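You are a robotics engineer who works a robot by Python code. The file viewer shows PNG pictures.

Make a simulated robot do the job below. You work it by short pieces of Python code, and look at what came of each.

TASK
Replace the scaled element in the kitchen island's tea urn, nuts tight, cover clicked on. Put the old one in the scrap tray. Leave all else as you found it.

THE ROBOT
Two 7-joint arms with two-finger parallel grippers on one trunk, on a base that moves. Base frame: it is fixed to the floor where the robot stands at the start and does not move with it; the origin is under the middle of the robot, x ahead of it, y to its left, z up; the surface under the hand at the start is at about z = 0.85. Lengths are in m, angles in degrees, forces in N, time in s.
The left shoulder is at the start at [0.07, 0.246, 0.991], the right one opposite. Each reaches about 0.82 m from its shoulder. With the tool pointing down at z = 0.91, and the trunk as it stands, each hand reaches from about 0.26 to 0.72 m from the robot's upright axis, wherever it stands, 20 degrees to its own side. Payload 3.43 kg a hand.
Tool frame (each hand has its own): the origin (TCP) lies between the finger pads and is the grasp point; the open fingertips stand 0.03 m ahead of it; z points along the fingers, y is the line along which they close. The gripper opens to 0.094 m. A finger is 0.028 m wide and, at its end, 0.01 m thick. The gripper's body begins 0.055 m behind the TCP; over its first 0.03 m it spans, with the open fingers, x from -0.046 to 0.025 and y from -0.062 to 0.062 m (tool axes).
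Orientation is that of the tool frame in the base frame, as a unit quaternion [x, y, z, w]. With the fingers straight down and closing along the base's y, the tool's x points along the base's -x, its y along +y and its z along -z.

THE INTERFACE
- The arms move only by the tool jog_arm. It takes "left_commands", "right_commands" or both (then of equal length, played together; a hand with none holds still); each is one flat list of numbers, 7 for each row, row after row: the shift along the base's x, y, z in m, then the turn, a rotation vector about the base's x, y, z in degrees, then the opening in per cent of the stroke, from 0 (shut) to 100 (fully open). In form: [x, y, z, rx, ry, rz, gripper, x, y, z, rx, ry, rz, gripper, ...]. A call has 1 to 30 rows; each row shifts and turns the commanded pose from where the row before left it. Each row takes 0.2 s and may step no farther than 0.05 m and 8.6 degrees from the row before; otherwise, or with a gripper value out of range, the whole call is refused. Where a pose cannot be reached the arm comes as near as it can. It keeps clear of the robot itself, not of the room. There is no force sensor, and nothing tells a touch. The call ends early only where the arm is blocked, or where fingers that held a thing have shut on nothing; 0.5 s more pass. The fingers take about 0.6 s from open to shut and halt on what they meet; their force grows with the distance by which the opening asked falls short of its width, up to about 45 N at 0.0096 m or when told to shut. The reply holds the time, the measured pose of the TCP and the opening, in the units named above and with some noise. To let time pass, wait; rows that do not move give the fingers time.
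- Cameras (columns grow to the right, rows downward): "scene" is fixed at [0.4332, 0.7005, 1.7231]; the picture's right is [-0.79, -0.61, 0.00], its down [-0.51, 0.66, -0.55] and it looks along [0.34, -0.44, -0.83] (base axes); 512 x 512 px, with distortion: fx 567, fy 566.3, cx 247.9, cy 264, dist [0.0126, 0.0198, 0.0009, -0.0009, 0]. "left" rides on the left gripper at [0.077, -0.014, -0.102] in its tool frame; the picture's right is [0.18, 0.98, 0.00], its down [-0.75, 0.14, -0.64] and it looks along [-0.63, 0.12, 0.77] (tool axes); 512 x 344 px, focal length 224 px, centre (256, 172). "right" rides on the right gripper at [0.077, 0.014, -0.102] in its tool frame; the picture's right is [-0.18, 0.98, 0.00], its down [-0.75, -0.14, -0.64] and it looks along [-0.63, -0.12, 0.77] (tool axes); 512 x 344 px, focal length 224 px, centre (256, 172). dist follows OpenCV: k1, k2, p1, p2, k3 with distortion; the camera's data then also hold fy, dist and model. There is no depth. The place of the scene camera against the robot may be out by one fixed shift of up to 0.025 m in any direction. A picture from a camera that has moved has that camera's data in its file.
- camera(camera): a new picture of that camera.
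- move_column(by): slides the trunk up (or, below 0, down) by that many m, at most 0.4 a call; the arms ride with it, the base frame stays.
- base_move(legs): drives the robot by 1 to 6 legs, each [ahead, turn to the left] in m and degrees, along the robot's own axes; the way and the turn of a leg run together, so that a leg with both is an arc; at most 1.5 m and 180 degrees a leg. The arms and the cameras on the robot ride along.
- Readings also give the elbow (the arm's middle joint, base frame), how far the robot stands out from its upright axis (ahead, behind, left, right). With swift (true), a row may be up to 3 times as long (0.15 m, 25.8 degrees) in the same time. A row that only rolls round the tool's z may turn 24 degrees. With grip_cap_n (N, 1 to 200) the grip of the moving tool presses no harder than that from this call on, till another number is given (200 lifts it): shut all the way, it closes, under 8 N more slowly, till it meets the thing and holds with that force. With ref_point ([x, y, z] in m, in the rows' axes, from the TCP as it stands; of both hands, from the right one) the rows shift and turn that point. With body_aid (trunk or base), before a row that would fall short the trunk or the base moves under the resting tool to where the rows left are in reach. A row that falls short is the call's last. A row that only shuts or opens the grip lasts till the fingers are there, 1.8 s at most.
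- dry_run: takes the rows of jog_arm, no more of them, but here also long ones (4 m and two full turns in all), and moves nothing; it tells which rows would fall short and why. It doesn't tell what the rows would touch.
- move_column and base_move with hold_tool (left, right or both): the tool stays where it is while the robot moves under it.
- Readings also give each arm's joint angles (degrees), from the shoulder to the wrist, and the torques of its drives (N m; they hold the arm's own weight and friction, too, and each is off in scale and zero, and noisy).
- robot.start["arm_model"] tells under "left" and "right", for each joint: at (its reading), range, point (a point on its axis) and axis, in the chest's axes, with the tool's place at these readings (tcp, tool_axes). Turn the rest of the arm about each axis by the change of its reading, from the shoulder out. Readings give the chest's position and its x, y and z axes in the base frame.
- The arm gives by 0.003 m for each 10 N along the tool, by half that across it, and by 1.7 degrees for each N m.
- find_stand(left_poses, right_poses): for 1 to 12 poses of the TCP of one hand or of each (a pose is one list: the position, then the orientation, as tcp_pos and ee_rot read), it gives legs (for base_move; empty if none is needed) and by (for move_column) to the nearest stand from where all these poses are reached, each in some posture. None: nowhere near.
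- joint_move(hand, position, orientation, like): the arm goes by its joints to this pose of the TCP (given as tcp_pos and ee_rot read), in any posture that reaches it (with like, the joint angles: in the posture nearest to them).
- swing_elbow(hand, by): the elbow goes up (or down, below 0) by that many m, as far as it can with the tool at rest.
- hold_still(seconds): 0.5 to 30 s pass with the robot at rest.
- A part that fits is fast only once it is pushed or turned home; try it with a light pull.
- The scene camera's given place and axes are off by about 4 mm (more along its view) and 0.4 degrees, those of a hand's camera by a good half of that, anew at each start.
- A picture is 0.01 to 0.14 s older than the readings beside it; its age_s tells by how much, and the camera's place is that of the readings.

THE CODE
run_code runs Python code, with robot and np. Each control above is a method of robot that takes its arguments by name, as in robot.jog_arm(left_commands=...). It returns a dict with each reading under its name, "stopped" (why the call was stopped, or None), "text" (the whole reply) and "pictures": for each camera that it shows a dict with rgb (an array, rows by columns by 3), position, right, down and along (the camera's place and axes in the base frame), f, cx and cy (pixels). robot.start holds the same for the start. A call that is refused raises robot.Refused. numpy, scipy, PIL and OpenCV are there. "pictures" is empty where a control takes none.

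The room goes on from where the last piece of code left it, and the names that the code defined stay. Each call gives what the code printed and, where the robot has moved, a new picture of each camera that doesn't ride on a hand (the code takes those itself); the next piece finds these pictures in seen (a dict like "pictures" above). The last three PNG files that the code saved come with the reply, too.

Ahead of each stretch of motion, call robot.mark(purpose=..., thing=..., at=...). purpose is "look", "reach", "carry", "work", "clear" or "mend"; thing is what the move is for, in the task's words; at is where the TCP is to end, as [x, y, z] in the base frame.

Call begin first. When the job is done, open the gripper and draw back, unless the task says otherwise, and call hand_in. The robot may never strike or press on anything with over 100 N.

Request:
begin()

```text
The code runs in /workdir/runs/start0.
time: 0.0
left_tcp_pos: [0.4595, 0.3251, 1.1757]
left_ee_rot: [-0.001, 1.0, -0.001, 0.001]
left_opening: 0.0941
left_joint angles: [169.3, -4.8, -20.1, 69.9, 53.3, -126.8, 27.5]
left_joint torques: [7.54, -1.36, -1.49, -4.74, -0.15, 0.02, -0.03]
left_elbow: [0.1511, 0.2322, 1.2695]
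right_tcp_pos: [0.563, -0.1497, 1.1643]
right_ee_rot: [0.0, 1.0, -0.001, 0.001]
right_opening: 0.0938
right_joint angles: [141.0, -4.2, 18.6, 28.3, 51.6, -148.7, 74.3]
right_joint torques: [16.86, 2.69, -0.2, -6.75, -0.1, -0.01, -0.19]
right_elbow: [0.2732, -0.2148, 1.1978]
trunk travel left (down, up): [-0.571, 0.269]
robot x, y, heading: [-0.0, -0.0018, 0.0]
stands out: [0.617, 0.272, 0.387, 0.309]
chest position: [0.0005, 0.0007, 0.9907]
chest axes: [[1.0, 0.0, -0.0001], [0.0, 1.0, 0.0], [0.0001, 0.0, 1.0]]
at 0 s; pictures: scene
```

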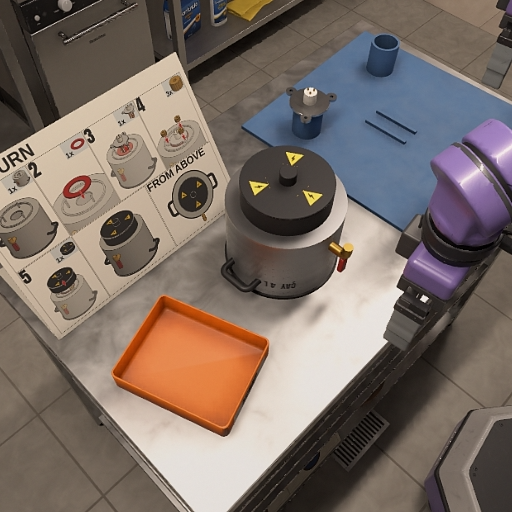

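```python
from PIL import Image
import json
print({k:v for k,v in robot.start.items() if k not in('pictures','text')})
P={}
for c in ['scene','left','right']:
    r=robot.camera(camera=c)
    p=r['pictures'][c]; P[c]=p
    print({k:v for k,v in p.items() if k!='rgb'})
    im=Image.fromarray(p['rgb']); im=im.resize((im.width*2,im.height*2),Image.LANCZOS); im.save(c+'.png')
```

```text
{'stopped': None, 'time': 0.0, 'left_tcp_pos': [0.4595, 0.3251, 1.1757], 'left_ee_rot': [-0.001, 1.0, -0.001, 0.001], 'left_opening': 0.0941, 'left_joint angles': [169.3, -4.8, -20.1, 69.9, 53.3, -126.8, 27.5], 'left_joint torques': [7.54, -1.36, -1.49, -4.74, -0.15, 0.02, -0.03], 'left_elbow': [0.1511, 0.2322, 1.2695], 'right_tcp_pos': [0.563, -0.1497, 1.1643], 'right_ee_rot': [0.0, 1.0, -0.001, 0.001], 'right_opening': 0.0938, 'right_joint angles': [141.0, -4.2, 18.6, 28.3, 51.6, -148.7, 74.3], 'right_joint torques': [16.86, 2.69, -0.2, -6.75, -0.1, -0.01, -0.19], 'right_elbow': [0.2732, -0.2148, 1.1978], 'trunk travel left (down, up)': [-0.571, 0.269], 'robot x, y, heading': [-0.0, -0.0018, 0.0], 'stands out': [0.617, 0.272, 0.387, 0.309], 'chest position': [0.0005, 0.0007, 0.9907], 'chest axes': [[1.0, 0.0, -0.0001], [0.0, 1.0, 0.0], [0.0001, 0.0, 1.0]], 'arm_model': {'left': {'at': [169.33, -4.82, -20.15, 69.93, 53.27, -126.81, 27.54], 'range': [[-66.0, 170.0], [-23.0, 147.0], [-147.0, 147.0], [2.0, 144.0], [-164.0, 164.0], [-164.0, 164.0], [-172.0, 172.0]], 'point': [[0.0699, 0.177, 0.0001], [0.0699, 0.2462, 0.0001], [0.0859, 0.2389, 0.0852], [0.1507, 0.2321, 0.2793], [0.2465, 0.2577, 0.3294], [0.4591, 0.3244, 0.3749], [0.4592, 0.3244, 0.3199]], 'axis': [[0.0, -1.0, 0.0], [-0.9827, 0.0, 0.185], [-0.1843, 0.0841, -0.9793], [-0.3239, 0.9355, 0.1413], [-0.9349, -0.2935, -0.1996], [-0.4007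, -0.7678, 0.5], [-0.0006, 0.0, 1.0]], 'slides': [False, False, False, False, False, False, False], 'tcp': [0.4592, 0.3244, 0.1849], 'tool_axes': [[-1.0, 0.0001, -0.0006], [0.0001, 1.0, 0.0], [0.0006, 0.0, -1.0]]}, 'right': {'at': [140.97, -4.24, 18.56, 28.26, 51.59, -148.69, 74.26], 'range': [[-66.0, 170.0], [-23.0, 147.0], [-147.0, 147.0], [2.0, 144.0], [-164.0, 164.0], [-164.0, 164.0], [-172.0, 172.0]], 'point': [[0.0699, -0.1771, 0.0001], [0.0699, -0.2463, 0.0001], [0.1244, -0.2399, 0.0674], [0.2731, -0.2155, 0.2062], [0.3588, -0.1997, 0.275], [0.5623, -0.1507, 0.3639], [0.5623, -0.1507, 0.3089]], 'axis': [[0.0, -1.0, 0.0], [0.7769, 0.0, -0.6296], [0.6279, 0.074, 0.7748], [-0.2915, 0.9454, 0.146], [0.8947, 0.2155, 0.3912], [0.8339, -0.2348, -0.4994], [0.0008, -0.0001, -1.0]], 'slides': [False, False, False, False, False, False, False], 'tcp': [0.5624, -0.1507, 0.1739], 'tool_axes': [[-1.0, -0.0001, -0.0008], [-0.0001, 1.0, -0.0001], [0.0008, -0.0001, -1.0]]}}}
{'position': array([0.4332, 0.7005, 1.7231]), 'right': array([-0.7933, -0.6089,  0.    ]), 'down': array([-0.5074,  0.6611, -0.5527]), 'along': array([ 0.3365, -0.4384, -0.8334]), 'f': 567.0, 'cx': 247.9, 'cy': 264.0, 'fy': 566.3, 'dist': array([ 0.0126,  0.0198,  0.0009, -0.0009,  0.    ]), 'model': 'radial', 'age_s': 0.108}
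{'position': array([0.3837, 0.3105, 1.2779]), 'right': array([-1.846e-01,  9.828e-01, -5.000e-04]), 'down': array([0.7538, 0.142 , 0.6415]), 'along': array([ 0.6306,  0.118 , -0.7671]), 'f': 224.0, 'cx': 256.0, 'cy': 172.0, 'age_s': 0.017}
{'position': array([ 0.4871, -0.1357,  1.2675]), 'right': array([ 1.837e-01,  9.830e-01, -3.000e-04]), 'down': array([ 0.7529, -0.1404,  0.643 ]), 'along': array([ 0.6321, -0.1184, -0.7658]), 'f': 224.0, 'cx': 256.0, 'cy': 172.0, 'age_s': 0.017}
at 0 s; pictures: scene.png, left.png, right.png
```

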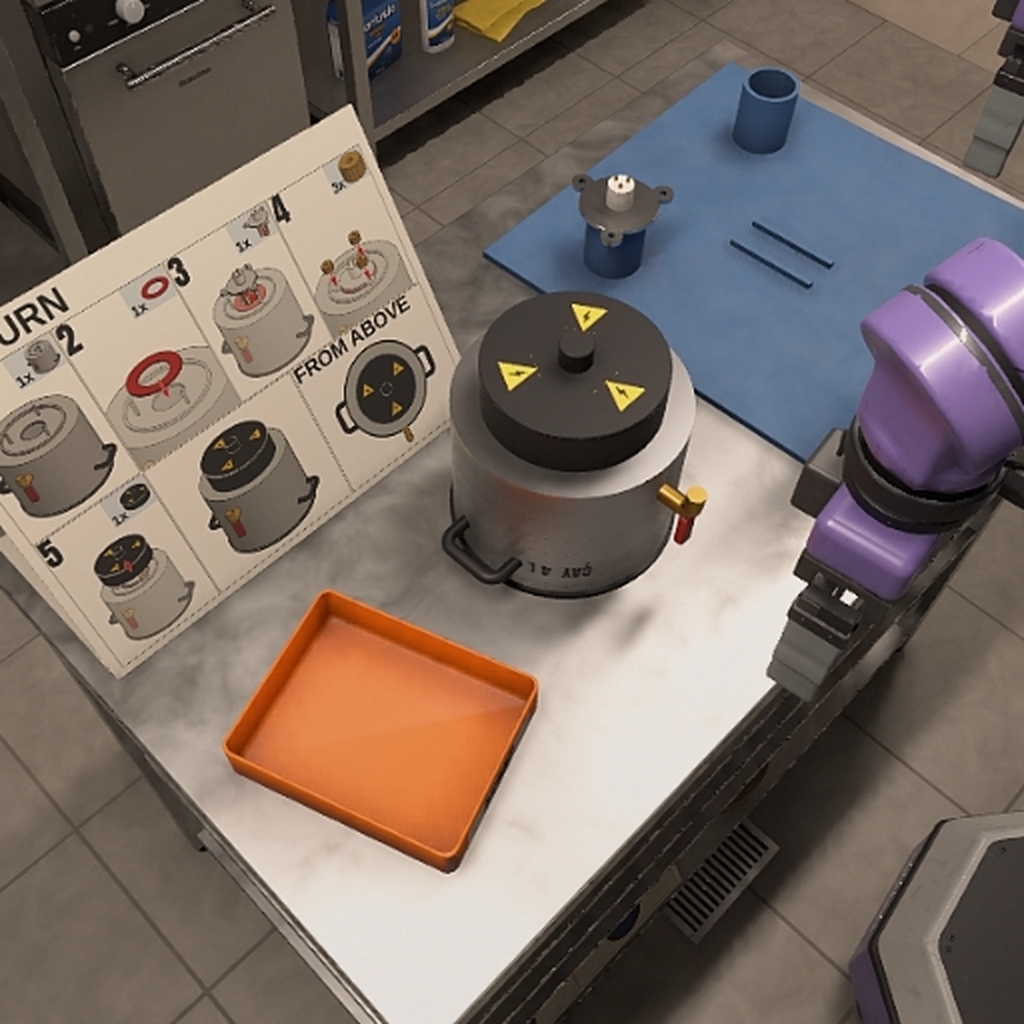

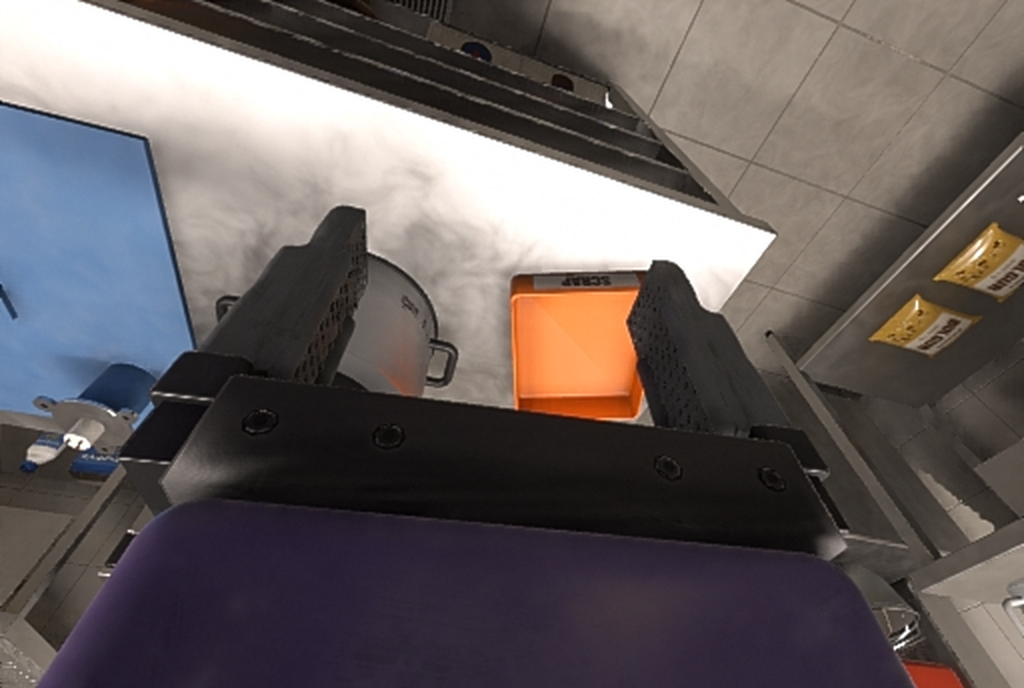

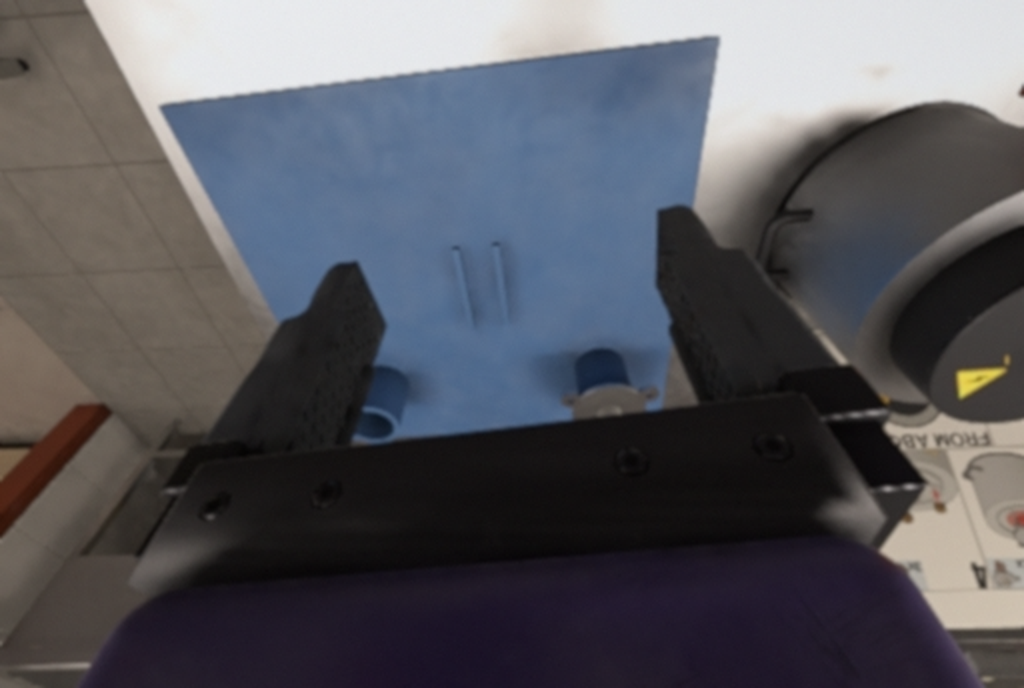

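```python
import cv2
from scipy.spatial.transform import Rotation as R
def snap(c,n=1):
    ims=[];ps=[]
    for i in range(n):
        r=robot.camera(camera=c); p=r['pictures'][c]; ims.append(p['rgb'].astype(np.float32)); ps.append(p)
    p=dict(p); p['rgb']=np.clip(np.mean(ims,0)+.5,0,255).astype(np.uint8)
    for k in ['position','right','down','along']:
        p[k]=np.mean([q[k] for q in ps],0)
    p['read']={k:v for k,v in r.items() if k not in('pictures','text')}
    return p
def Kof(p): return np.array([[p['f'],0,p['cx']],[0,p.get('fy',p['f']),p['cy']],[0,0,1.]])
def ray(p,u,v):
    if 'dist' in p:
        x,y=cv2.undistortPoints(np.array([[[u,v]]],float),Kof(p),np.array(p['dist']))[0,0]
    else: x,y=(u-p['cx'])/p['f'],(v-p['cy'])/p['f']
    d=x*np.array(p['right'])+y*np.array(p['down'])+np.array(p['along'])
    return np.array(p['position']),d/np.linalg.norm(d)
def onz(p,u,v,z):
    o,d=ray(p,u,v); return o+d*(z-o[2])/d[2]
def proj(p,X):
    X=np.atleast_2d(X)-np.array(p['position'])
    c=np.stack([X@p['right'],X@p['down'],X@p['along']],1)
    uv,_=cv2.projectPoints(c.reshape(-1,1,3),np.zeros(3),np.zeros(3),Kof(p),np.array(p.get('dist',np.zeros(5)),float))
    return uv.reshape(-1,2)
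def tri(obs):
    A=np.zeros((3,3));b=np.zeros(3);rs=[]
    for p,u,v in obs:
        o,d=ray(p,u,v);M=np.eye(3)-np.outer(d,d);A+=M;b+=M@o;rs.append((o,M))
    X=np.linalg.solve(A,b)
    return X,[round(float(np.linalg.norm(M@(X-o))),4) for o,M in rs]
def crop(p,x0,y0,x1,y1,s,name,grid=10,gamma=1.0,pts=None):
    im=p['rgb'][y0:y1,x0:x1]
    if gamma!=1: im=(255*(im/255.)**gamma).astype(np.uint8)
    im=cv2.resize(im,None,fx=s,fy=s,interpolation=cv2.INTER_CUBIC).copy()
    if grid:
        for x in range((x0//grid+1)*grid,x1,grid):
            X=int((x-x0+.5)*s); cv2.line(im,(X,0),(X,8),(0,255,0),1); cv2.putText(im,str(x),(X-12,20),0,.35,(0,255,0),1)
        for y in range((y0//grid+1)*grid,y1,grid):
            Y=int((y-y0+.5)*s); cv2.line(im,(0,Y),(8,Y),(0,255,0),1); cv2.putText(im,str(y),(10,Y+4),0,.35,(0,255,0),1)
    if pts is not None:
        for u,v in pts:
            cv2.circle(im,(int(round((u-x0+.5)*s)),int(round((v-y0+.5)*s))),1,(0,255,255),-1)
    Image.fromarray(im).save(name)
S0=snap('scene',8); L0=snap('left',4); R0=snap('right',4)
crop(S0,0,40,240,345,4,'a.png',0)
crop(S0,210,130,370,310,6,'b.png')
crop(S0,270,20,430,160,6,'c.png')
```

```text
at 0 s; pictures: a.png, b.png, c.png
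```

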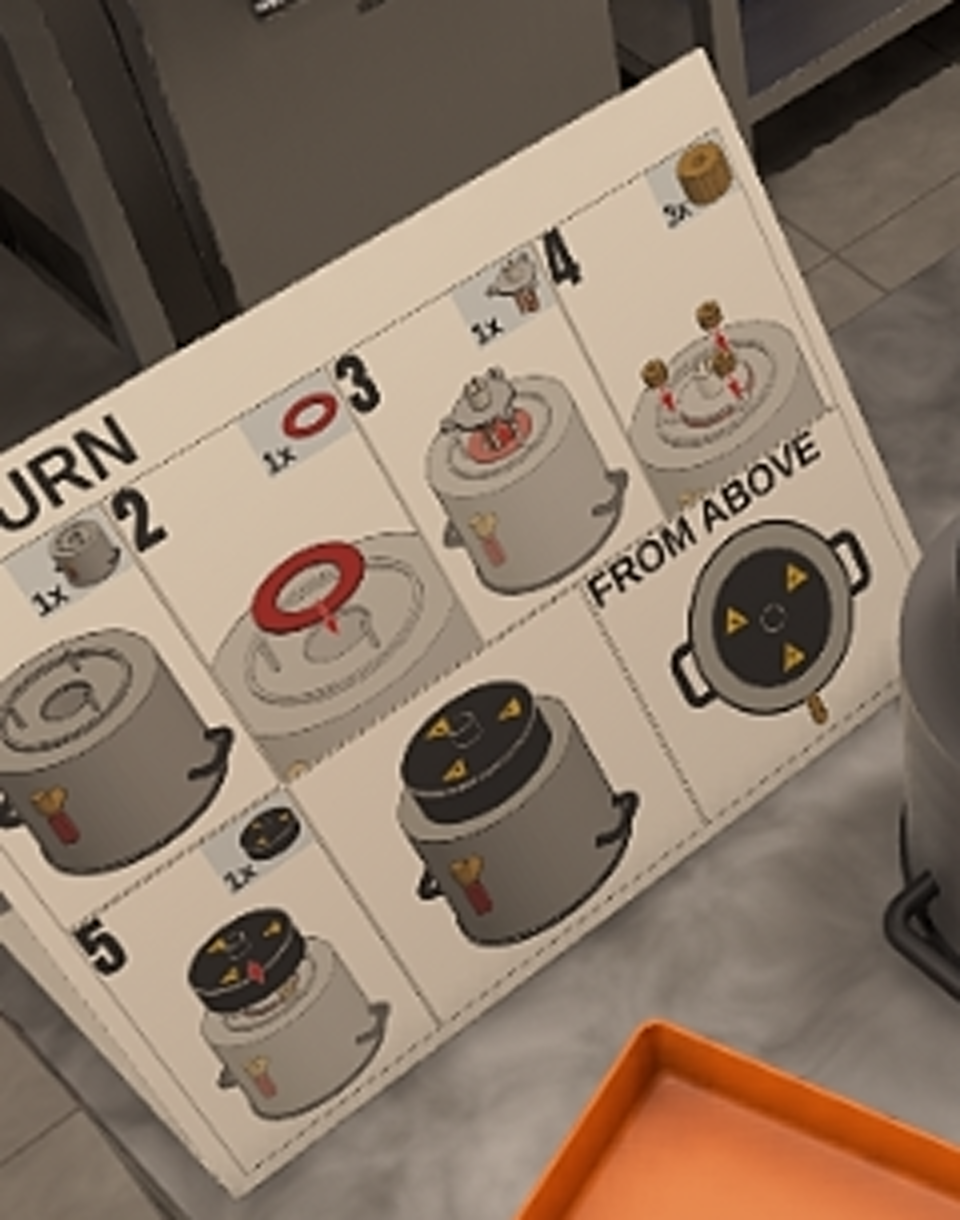

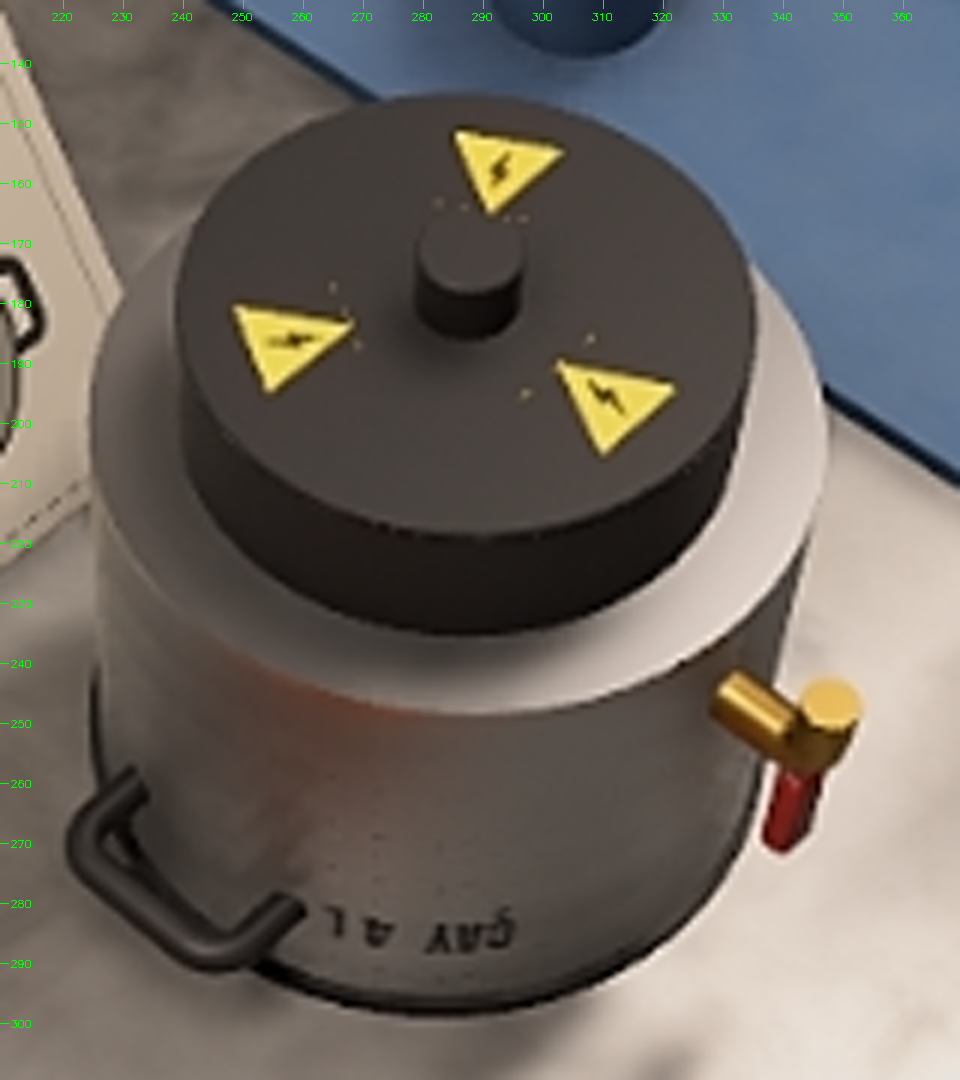

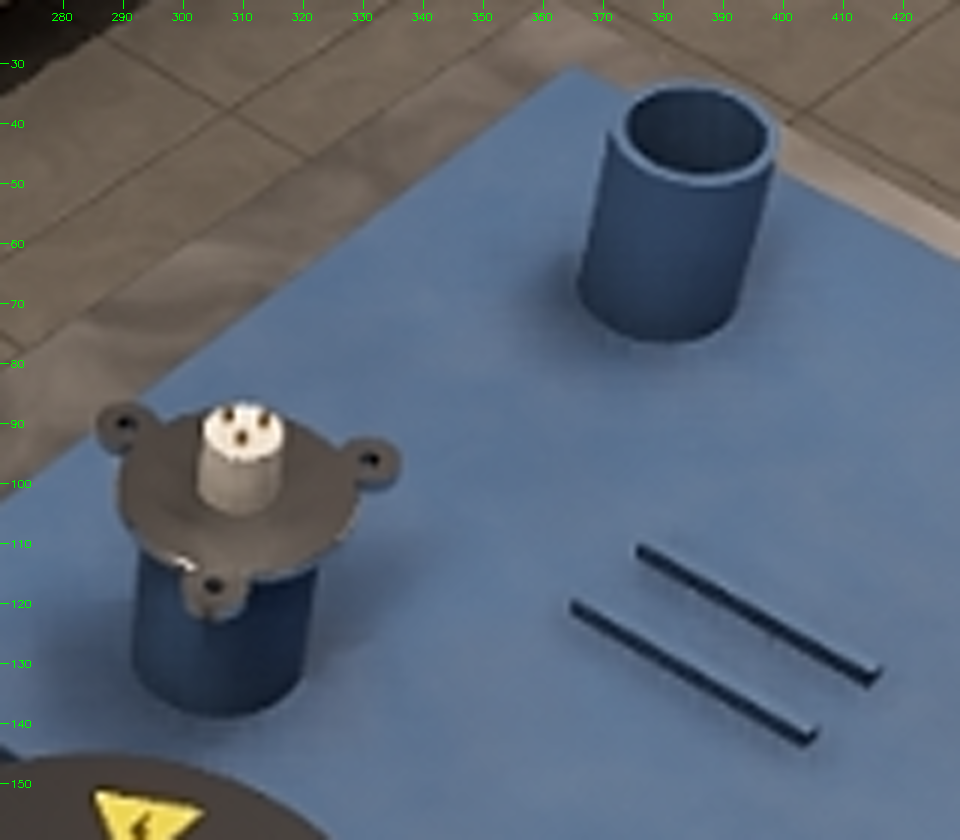

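```python
crop(R0,200,0,512,230,4,'a.png',20)
crop(L0,0,40,340,250,4,'b.png',20)
crop(S0,100,280,280,445,5,'c.png',10)
for n,uv in dict(matA=(365.5,30.5),matB=(242,126.5),cup=(379,67),cupE=(306,130),r1a=(365,120),r1b=(405,142),r2a=(376,111),r2b=(416,132),trayb=(227,434)).items():
    print(n,onz(S0,*uv,0.853).round(3))
```

```text
matA [ 0.98  -0.501  0.853]
matB [ 1.015 -0.037  0.853]
cup [ 0.88  -0.397  0.853]
cupE [ 0.898 -0.113  0.853]
r1a [ 0.812 -0.219  0.853]
r1b [ 0.709 -0.212  0.853]
r2a [ 0.808 -0.259  0.853]
r2b [ 0.704 -0.254  0.853]
trayb [0.619 0.511 0.853]
at 0 s; pictures: a.png, b.png, c.png
```

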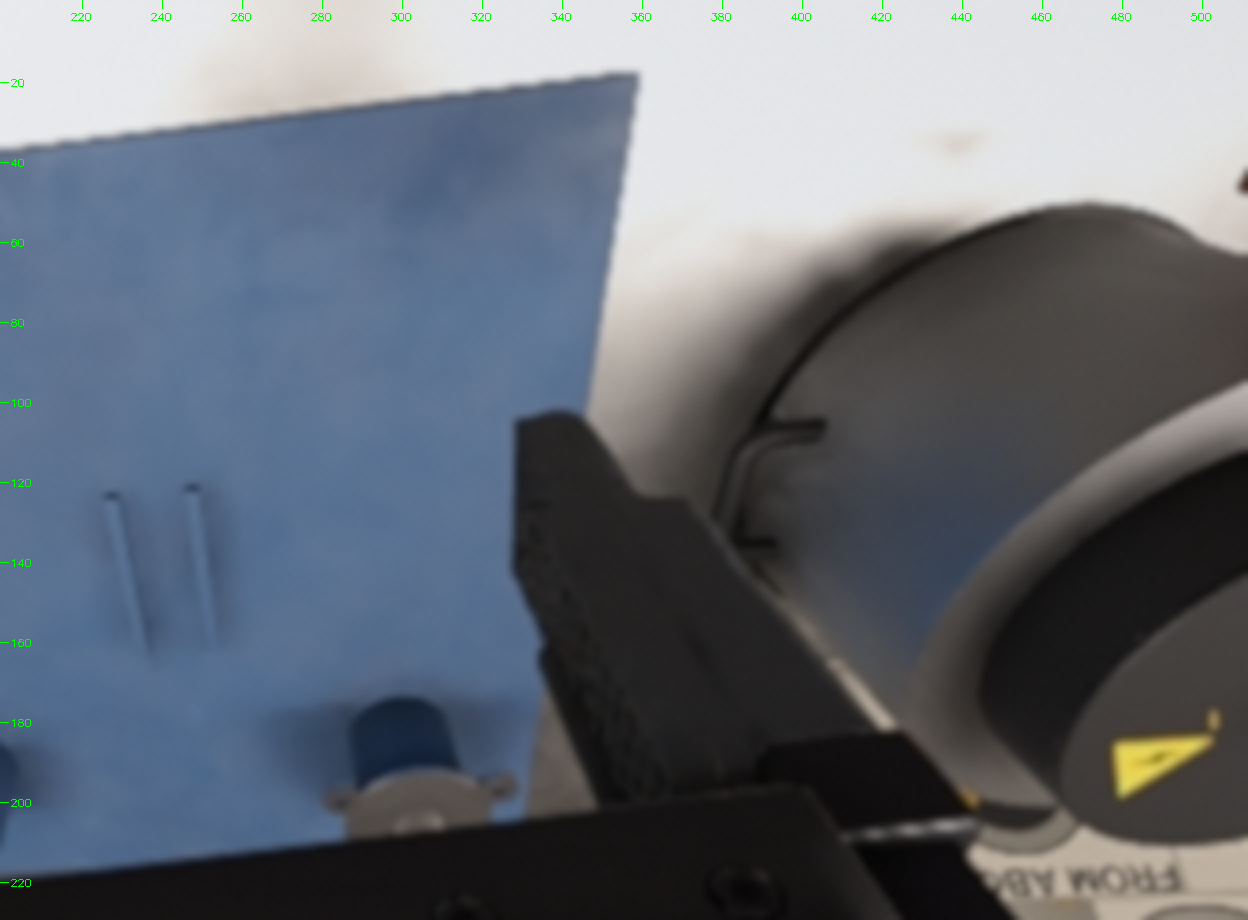

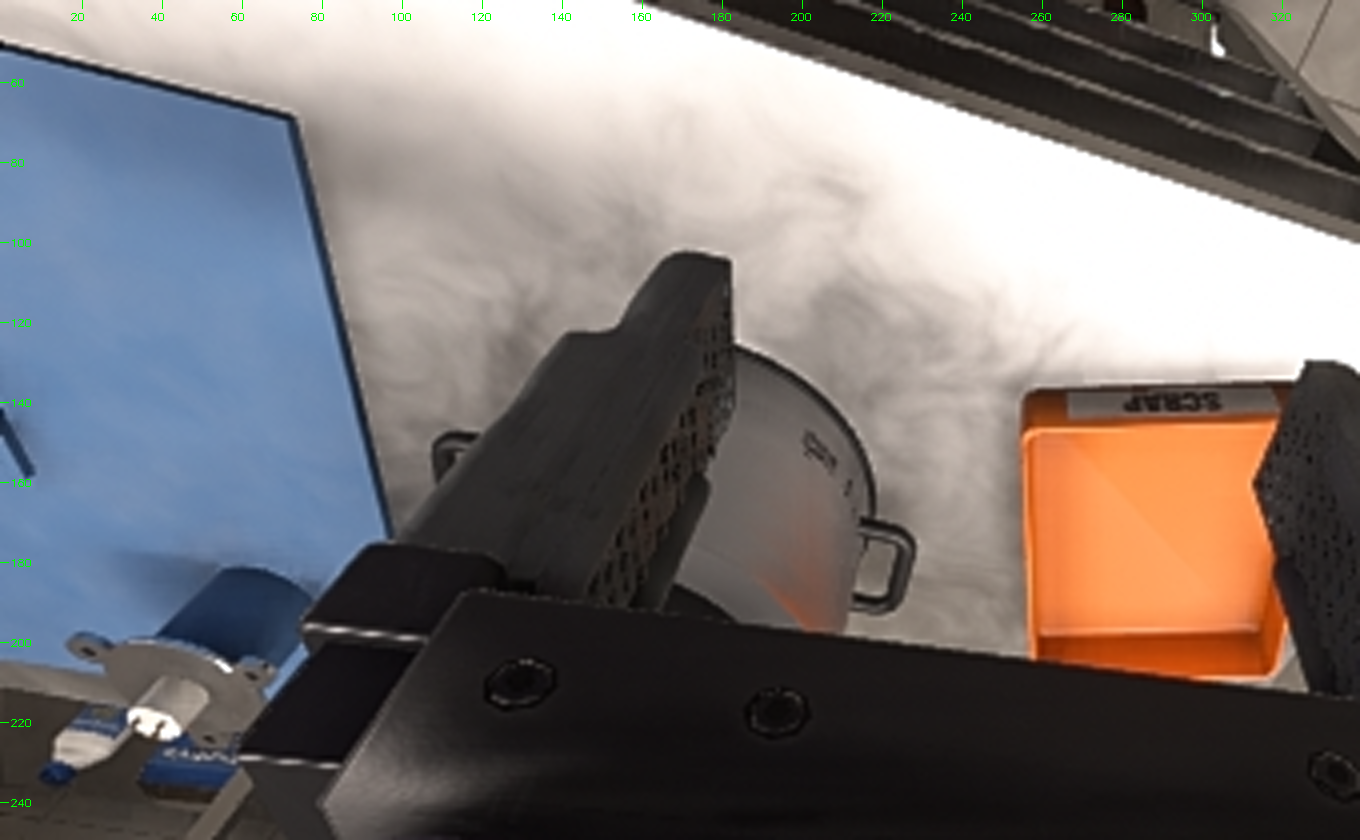

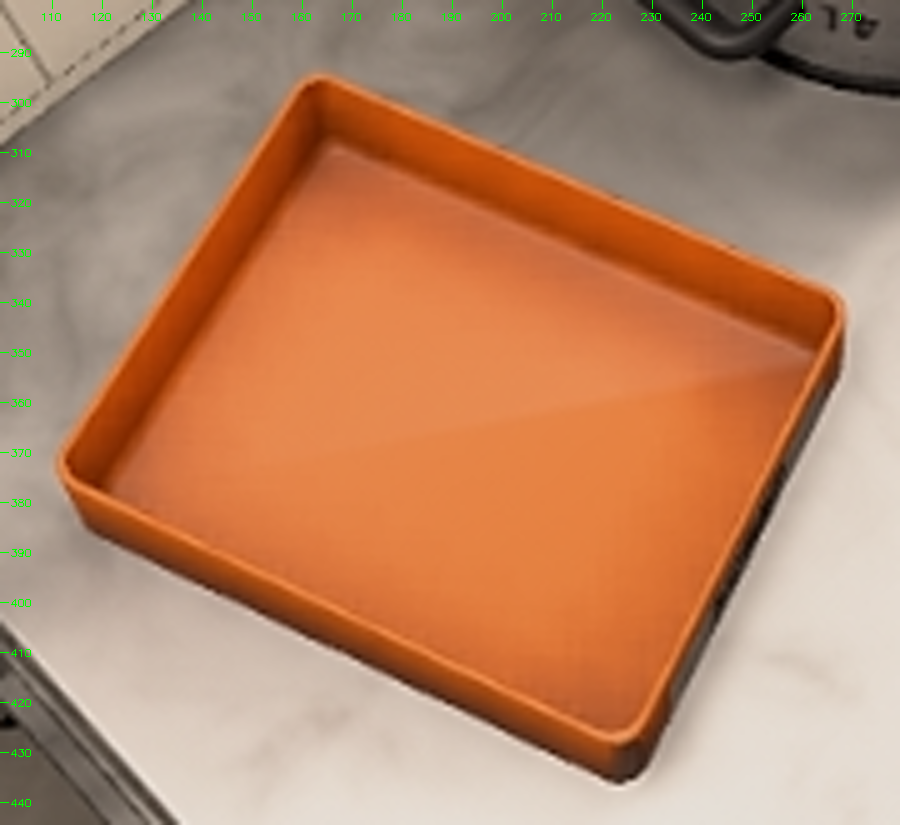

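```python
np.set_printoptions(precision=4,suppress=True)
print('matcorner',tri([(R0,358.8,17.8),(L0,73,68.8)]))
print('r1 near',tri([(R0,247.5,122),(S0,404.5,140.7)]))
print('r2 near',tri([(R0,227.7,124),(S0,415.3,130.7)]))
print('r1 far',tri([(R0,252,160),(S0,365.5,119.5),(L0,7.5,158)]))
print('ear near',tri([(S0,305.2,117),(L0,63.5,207.3),(R0,324,196.5)]))
print('ear right',tri([(S0,331.4,96),(L0,21.8,201.7),(R0,284.3,200)]))
print('ear far',tri([(S0,290.5,90),(L0,51.5,224)]))
print('plug top',tri([(S0,310.2,91.5),(L0,37.7,220)]))
print('tri tip',tri([(S0,291.4,165.2),(R0,504,184)]))
print('tri a',tri([(S0,303.8,154.6),(R0,477.5,185)]))
print('tri b',tri([(S0,285.3,151),(R0,479,199.7)]))
print('table corner',tri([(S0,222,517),(L0,388,117)]))
for z in (1.04,1.06,1.08):
    print(z,[onz(S0,u,v,z) for u,v in [(291.4,165.2),(268.7,183.3),(302.2,189.5)]])
print([onz(S0,u,v,.85) for u,v in [(222,512),(390,340),(60,340)]])
```

```text
matcorner (array([0.5558, 0.0113, 0.8545]), [0.001, 0.001])
r1 near (array([ 0.6972, -0.1923,  0.869 ]), [0.0089, 0.0089])
r2 near (array([ 0.6935, -0.2317,  0.8699]), [0.0086, 0.0086])
r1 far (array([ 0.7994, -0.2056,  0.8564]), [0.0087, 0.0114, 0.0029])
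ear near (array([ 0.8665, -0.0597,  0.9313]), [0.0112, 0.006, 0.0065])
ear right (array([ 0.8607, -0.1454,  0.9317]), [0.0096, 0.0049, 0.0058])
ear far (array([ 0.9598, -0.1331,  0.9142]), [0.0028, 0.0028])
plug top (array([ 0.9083, -0.1284,  0.9397]), [0.0024, 0.0024])
tri tip (array([0.7593, 0.1559, 1.0485]), [0.0068, 0.0068])
tri a (array([0.7572, 0.1233, 1.0469]), [0.0072, 0.0072])
tri b (array([0.7862, 0.136 , 1.0486]), [0.0061, 0.0061])
table corner (array([0.5435, 0.6091, 0.8594]), [0.0074, 0.0074])
1.04 [array([0.7707, 0.1439, 1.04  ]), array([0.7769, 0.1981, 1.04  ]), array([0.7271, 0.1763, 1.04  ])]
1.06 [array([0.7609, 0.1602, 1.06  ]), array([0.7668, 0.2128, 1.06  ]), array([0.7185, 0.1917, 1.06  ])]
1.08 [array([0.751 , 0.1765, 1.08  ]), array([0.7568, 0.2275, 1.08  ]), array([0.7099, 0.207 , 1.08  ])]
[array([0.5561, 0.6009, 0.85  ]), array([0.5004, 0.2172, 0.85  ]), array([0.9439, 0.5573, 0.85  ])]
at 0 s; pictures: none, as the robot has not moved
```

```python
from scipy.optimize import least_squares
def adj(p,t,r):
    q=dict(p); Rm=R.from_rotvec(r).as_matrix()
    q['position']=np.array(p['position'])+t
    for k in('right','down','along'): q[k]=Rm@np.array(p[k])
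    return q
tracks=[[('R',358.8,17.8),('L',73,68.8)],
[('R',247.5,122.5),('S',404.5,140.7)],[('R',227.7,124.5),('S',415.3,130.7)],
[('R',252,160),('S',365.5,119.5),('L',7.5,158)],
[('S',305.2,117),('L',63.5,207.3),('R',324,196.5)],
[('S',331.4,96),('L',21.8,201.7),('R',284.3,200)],
[('S',290.5,90),('L',51.5,224)],[('S',310.2,91.5),('L',37.7,220)],
[('S',291.4,165.2),('R',504,184)],[('S',303.8,154.6),('R',477.5,185)],[('S',285.3,151),('R',479,199.7)]]
def cams(x): return dict(S=adj(S0,x[0:3],x[3:6]),L=adj(L0,x[6:9],x[9:12]),R=adj(R0,x[12:15],x[15:18]))
sig=np.r_[[.015]*3,[.005]*3,[.002]*3,[.003]*3,[.002]*3,[.003]*3]
def res(x):
    c=cams(x);o=list(x[:18]/sig)
    for i,t in enumerate(tracks):
        for n,u,v in t: o+=list((proj(c[n],x[18+3*i:21+3*i])[0]-[u,v])/.5)
    return o
c=cams(np.zeros(18))
x0=np.r_[np.zeros(18),np.concatenate([tri([(c[n],u,v) for n,u,v in t])[0] for t in tracks])]
s=least_squares(res,x0,x_scale=.01);print(s.cost,s.x[:18].reshape(-1,3));print(s.x[18:].reshape(-1,3))
print(np.sqrt(np.diag(np.linalg.inv(s.jac.T@s.jac)))[:6])
SC=s.x[:6].copy()
def fixS(p): return adj(p,SC[:3],SC[3:])
Sa=fixS(S0)
tl=np.array(robot.start['left_tcp_pos']);tr=np.array(robot.start['right_tcp_pos'])
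pts=lambda t:[t+[a,b,-.03] for a in(-.014,.014) for b in(-.057,-.047,.047,.057)]
crop(Sa,370,250,470,360,8,'a.png',10,.7,proj(Sa,pts(tl)))
crop(Sa,452,0,512,100,8,'b.png',10,.7,proj(Sa,pts(tr)))
```

```text
10.27193132108315 [[-0.0063 -0.0072 -0.0101]
 [ 0.0051  0.0017 -0.0037]
 [-0.0008  0.0002  0.0012]
 [-0.0011  0.0004 -0.0008]
 [ 0.0009 -0.     -0.001 ]
 [-0.0017 -0.0011  0.0011]]
[[ 0.5559  0.01    0.8545]
 [ 0.692  -0.1915  0.8641]
 [ 0.6884 -0.2309  0.8648]
 [ 0.7914 -0.2016  0.8587]
 [ 0.8575 -0.0575  0.9332]
 [ 0.8507 -0.1415  0.9344]
 [ 0.9282 -0.108   0.933 ]
 [ 0.8783 -0.1026  0.9581]
 [ 0.752   0.1543  1.0457]
 [ 0.7497  0.1221  1.0441]
 [ 0.7783  0.1344  1.046 ]]
[0.0052 0.0079 0.0076 0.0039 0.0043 0.004 ]
at 0 s; pictures: a.png, b.png
```

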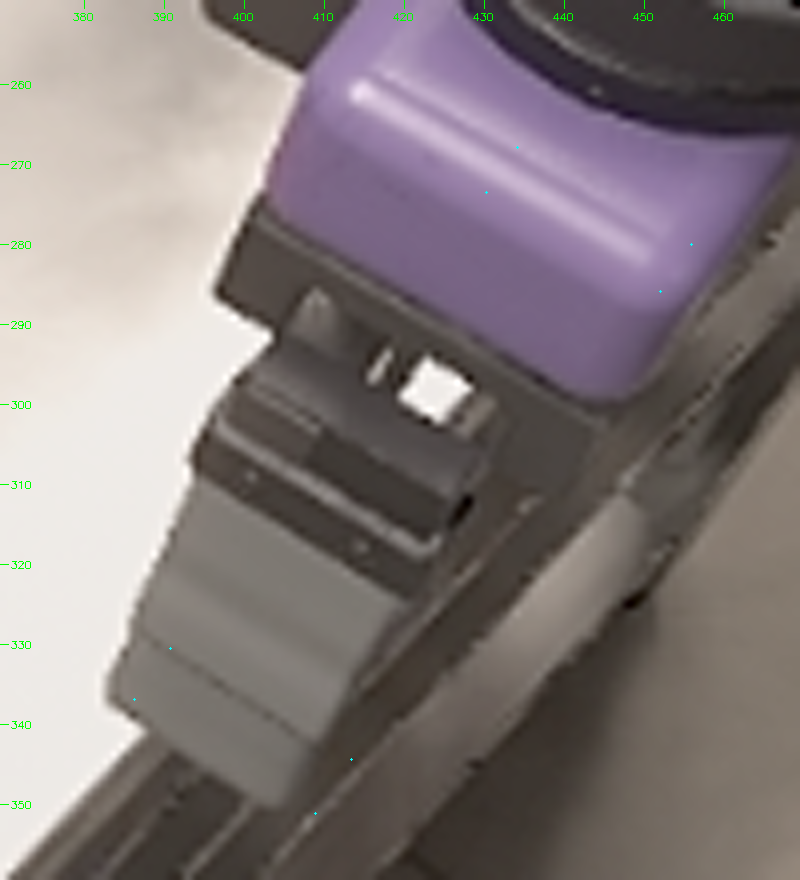

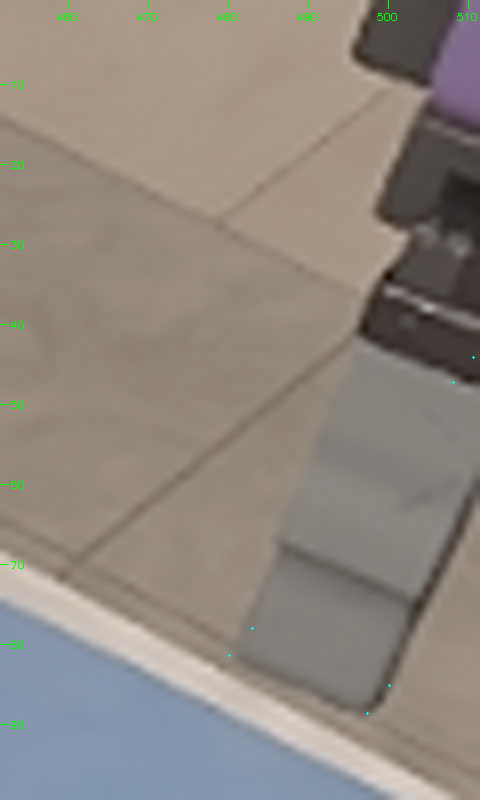

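```python
def res2(x):
    o=res(x);c=cams(x)
    o+=list((proj(c['S'],tl+[0,.057,-.03])[0]-[393.7,344])/1.2)+list((proj(c['S'],tr+[0,.057,-.03])[0]-[489.5,85])/1.)
    return o
s=least_squares(res2,s.x,x_scale=.01);print(s.cost,s.x[:18].reshape(-1,3));print(s.x[18:].reshape(-1,3))
SC=s.x[:6].copy();Sa=fixS(S0);c=cams(s.x);La=c['L'];Ra=c['R']
def ortho(p,z,x0,x1,y0,y1,res,name=None,step=.05,gamma=1.):
    # picture: up = +x, left = +y
    xs=np.arange(x1,x0,-res);ys=np.arange(y1,y0,-res)
    X,Y=np.meshgrid(xs,ys,indexing='ij');W=np.stack([X.ravel(),Y.ravel(),np.full(X.size,z)],1)
    D=W-p['position'];cz=D@p['along'];a=(D@p['right'])/cz;b=(D@p['down'])/cz
    if 'dist' in p:
        k1,k2,p1,p2,k3=p['dist'];r2=a*a+b*b;f=1+k1*r2+k2*r2*r2
        a,b=a*f+2*p1*a*b+p2*(r2+2*a*a),b*f+p1*(r2+2*b*b)+2*p2*a*b
    u=p['f']*a+p['cx'];v=p.get('fy',p['f'])*b+p['cy'];u[cz<.01]=-99
    im=cv2.remap(p['rgb'],u.reshape(X.shape).astype(np.float32),v.reshape(X.shape).astype(np.float32),cv2.INTER_CUBIC)
    if gamma!=1: im=(255*(im/255.)**gamma).astype(np.uint8)
    if step:
        for x in np.arange(np.ceil(x0/step)*step,x1,step):
            Yp=int(round((x1-x)/res));cv2.putText(im,'%.3f'%x,(2,Yp-2),0,.35,(0,255,0),1)
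            for y in np.arange(np.ceil(y0/step)*step,y1,step):
                Xp=int(round((y1-y)/res));cv2.drawMarker(im,(Xp,Yp),(0,255,0),0,5,1)
        for y in np.arange(np.ceil(y0/step)*step,y1,step):
            cv2.putText(im,'%.2f'%y,(int((y1-y)/res)-14,10),0,.35,(0,255,0),1)
    if name: Image.fromarray(im).save(name)
    return im
ortho(Sa,.85,.3,1.2,-.6,.7,.0011,'a.png',.1)
ortho(La,.85,.2,1.1,-.6,.7,.0011,'b.png',.1)
crop(Sa,230,300,512,512,4,'c.png',20,.6)
for z in (.15,.2,.25,.3,.35):
    print(z,[onz(Sa,u,v,z) for u,v in [(433,470),(470,410),(511,406),(447,511)]])
```

```text
12.032409390611116 [[-0.0099 -0.0108 -0.0097]
 [ 0.007   0.0016  0.0008]
 [-0.001   0.0004  0.0009]
 [-0.0007  0.0008 -0.0005]
 [ 0.0009  0.0003 -0.0015]
 [-0.0023 -0.0011  0.0022]]
[[ 0.5558  0.0102  0.8538]
 [ 0.6921 -0.1912  0.8637]
 [ 0.6887 -0.2307  0.8642]
 [ 0.7916 -0.2013  0.8579]
 [ 0.8572 -0.057   0.9328]
 [ 0.8506 -0.141   0.9338]
 [ 0.9279 -0.1073  0.9325]
 [ 0.8779 -0.1019  0.9577]
 [ 0.7507  0.1539  1.0456]
 [ 0.7485  0.1218  1.044 ]
 [ 0.7771  0.1341  1.0459]]
0.15 [array([0.2625, 0.1012, 0.15  ]), array([ 0.256 , -0.1086,  0.15  ]), array([ 0.1703, -0.1896,  0.15  ]), array([0.1879, 0.1702, 0.15  ])]
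0.2 [array([0.2676, 0.1201, 0.2   ]), array([ 0.2613, -0.0831,  0.2   ]), array([ 0.1784, -0.1615,  0.2   ]), array([0.1954, 0.1868, 0.2   ])]
0.25 [array([0.2727, 0.1389, 0.25  ]), array([ 0.2667, -0.0576,  0.25  ]), array([ 0.1865, -0.1333,  0.25  ]), array([0.2029, 0.2034, 0.25  ])]
0.3 [array([0.2779, 0.1577, 0.3   ]), array([ 0.272, -0.032,  0.3  ]), array([ 0.1946, -0.1052,  0.3   ]), array([0.2105, 0.22  , 0.3   ])]
0.35 [array([0.283 , 0.1765, 0.35  ]), array([ 0.2774, -0.0065,  0.35  ]), array([ 0.2027, -0.0771,  0.35  ]), array([0.218 , 0.2367, 0.35  ])]
at 0 s; pictures: a.png, b.png, c.png
```

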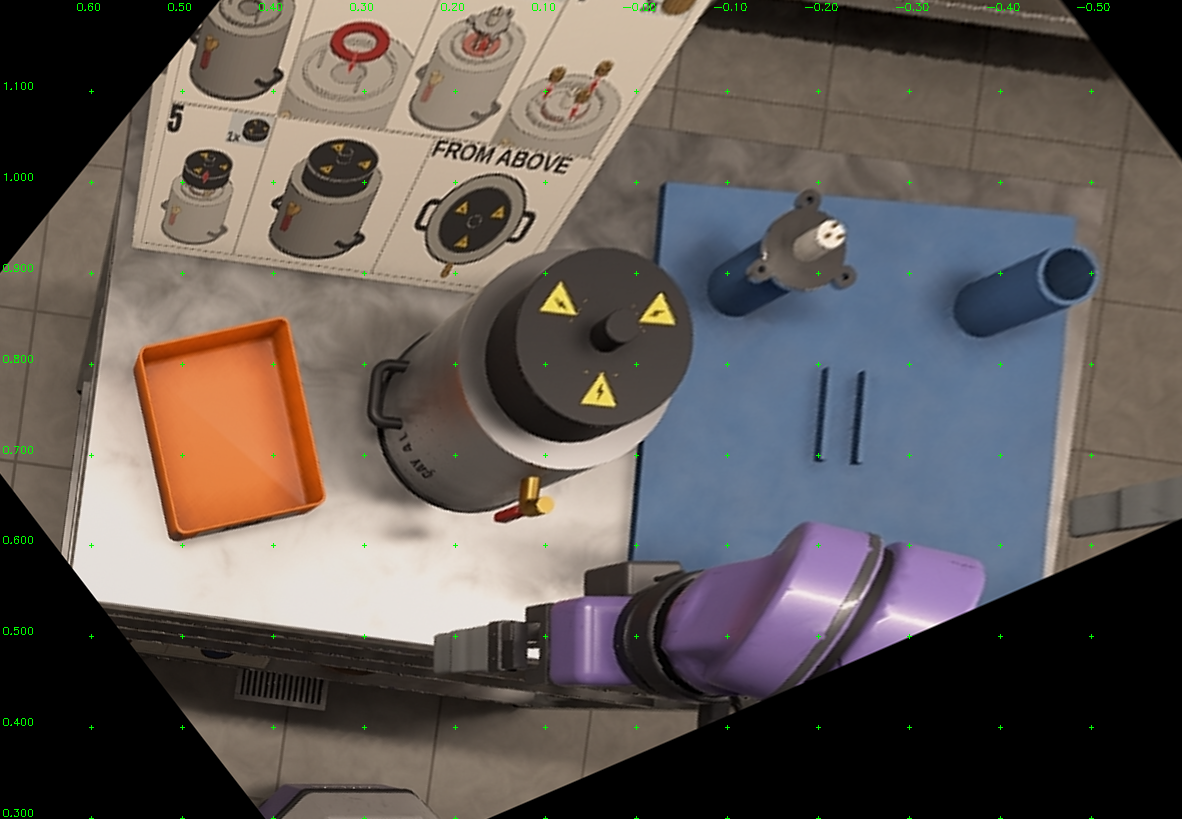

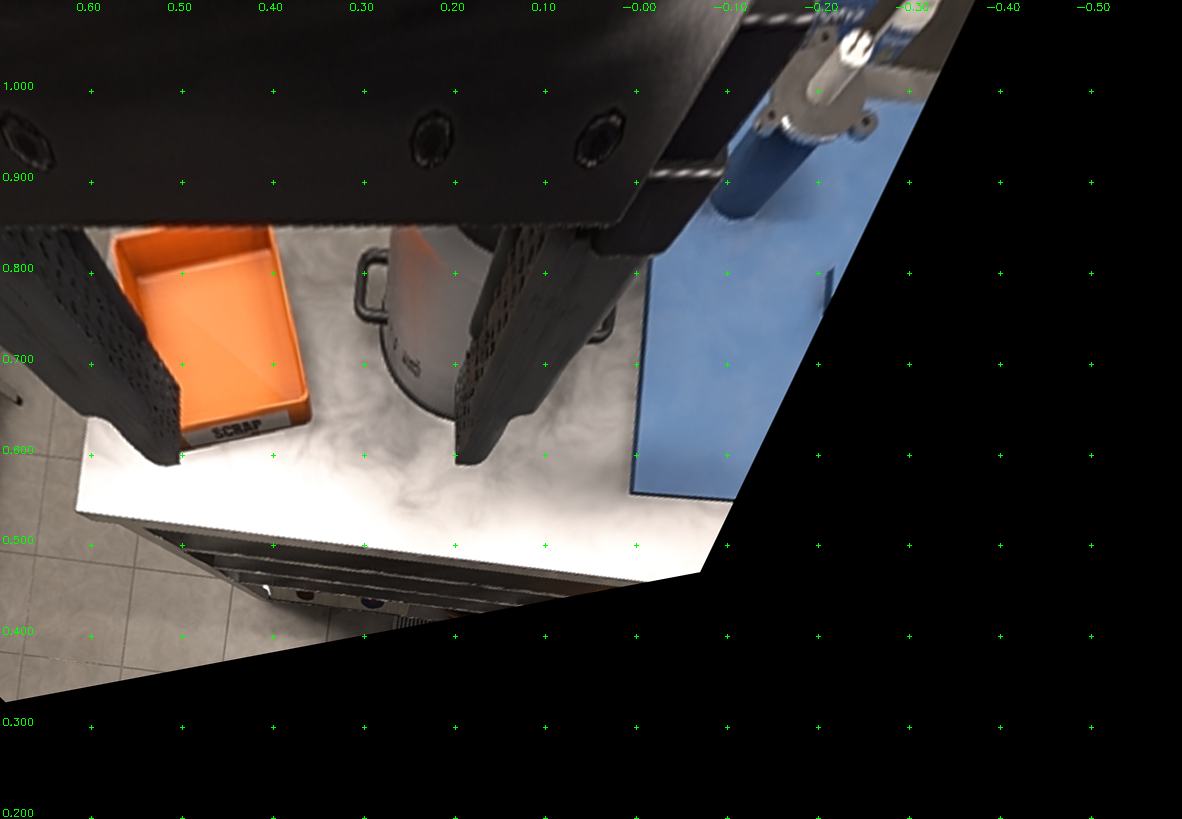

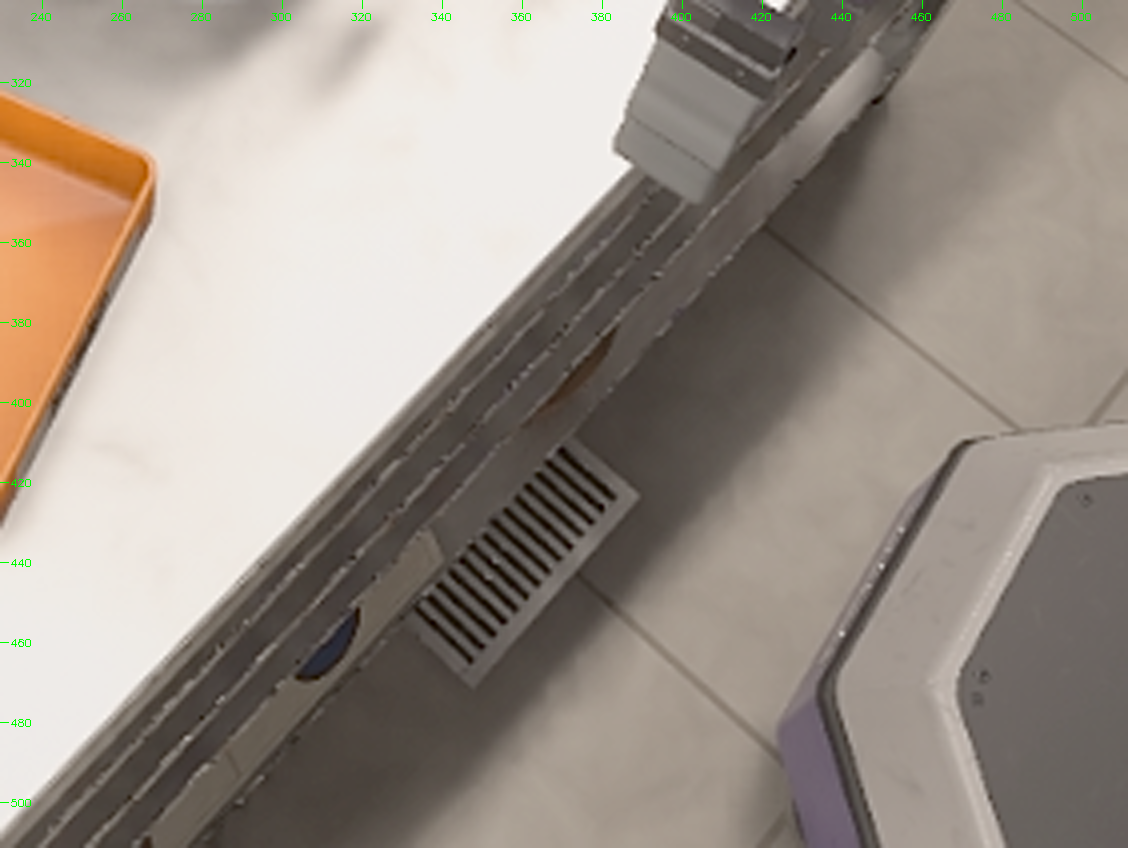

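```python
def circ(c,r,n=72):
    a=np.linspace(0,2*np.pi,n,endpoint=False);return np.array(c)+r*np.stack([np.cos(a),np.sin(a),0*a],1)
def fitcirc(p,uvs,z):
    X=np.array([onz(p,u,v,z) for u,v in uvs])[:,:2]
    s=least_squares(lambda q:np.linalg.norm(X-q[:2],axis=1)-q[2],np.r_[X.mean(0),.05]);return s.x,np.abs(s.fun).max()
cv=lambda L,x0,y0,s:[(x0+x/s-.5,y0+y/s-.5) for x,y in L]
print('cover',fitcirc(Sa,cv([(174,300),(460,94),(757,315),(470,535),(250,165),(680,165),(250,455),(690,460)],210,130,6),1.045))
for z in(1.055,1.06,1.065):print('knob',z,fitcirc(Sa,cv([(414,252),(470,210),(525,252),(470,294)],210,130,6),z))
for z in(.995,1.0,1.005):
    print('urn',z,fitcirc(Sa,cv([(90,420),(828,430),(470,713),(200,625),(720,645),(130,280),(790,300)],210,130,6),z))
    print('coverbot',z,fitcirc(Sa,cv([(470,634),(250,555),(680,560),(200,490),(350,615),(600,608)],210,130,6),z))
print('urnbot',fitcirc(Sa,cv([(450,1015),(300,990),(600,985),(720,880),(90,720)],210,130,6),.853))
def Rz(a): return R.from_euler('z',a,degrees=True)
Rdown=R.from_quat([0,1,0,0])
def test(stand,up,poses):
    x,y,h=stand;cur=np.array(robot.start['left_tcp_pos']);cy=0;rows=[]
    for p,yaw in poses:
        q=Rz(-h).apply(np.array(p)-[x,y,up]);rows+=list(q-cur)+[0,0,yaw-h-cy,50];cur=q;cy=yaw-h
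    r=robot.dry_run(left_commands=[float(v) for v in rows]);print(r['text']);return r
r=test((.13,-.04,-38),.14,[([.74,.18,1.08],-10),([.74,.18,1.15],-10),([.72,.45,1.1],20),([.72,.45,.96],20),([.72,.45,1.12],20),([.878,-.102,1.1],-20),([.878,-.102,.96],-20),([.878,-.102,1.08],-20),([.74,.18,1.16],-10)])
print(r.keys())
print(robot.find_stand(left_poses=[[.878,-.102,.96]+list((Rz(-20)*Rdown).as_quat()),[.878,-.102,1.08]+list((Rz(-20)*Rdown).as_quat()),[.74,.18,1.15,0,1,0,0],[.72,.45,.96,0,1,0,0]])['text'])
```

```text
cover (array([0.7378, 0.1831, 0.0756]), np.float64(0.0010030979459581119))
knob 1.055 (array([0.7429, 0.1757, 0.0145]), np.float64(0.00010288627148796747))
knob 1.06 (array([0.7405, 0.1796, 0.0144]), np.float64(0.00010210492476618593))
knob 1.065 (array([0.7381, 0.1835, 0.0142]), np.float64(0.00010132357804104597))
urn 0.995 (array([0.7409, 0.1776, 0.1015]), np.float64(0.0013099877376337582))
coverbot 0.995 (array([0.7409, 0.1771, 0.0765]), np.float64(0.0003971181525587453))
urn 1.0 (array([0.7387, 0.1812, 0.1008]), np.float64(0.0013008702228027996))
coverbot 1.0 (array([0.7387, 0.1807, 0.076 ]), np.float64(0.00039435421005561133))
urn 1.005 (array([0.7365, 0.1848, 0.1001]), np.float64(0.0012917527074770008))
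coverbot 1.005 (array([0.7365, 0.1843, 0.0755]), np.float64(0.00039159026774217287))
urnbot (array([0.7391, 0.1841, 0.1034]), np.float64(0.0011904631195461257))
every row is in reach
dict_keys(['stopped', 'text', 'every row is in reach', 'pictures'])
legs: [[0.15, 0.0], [0.0, -60.0]]
by: 0.2
at 0 s; pictures: scene
```

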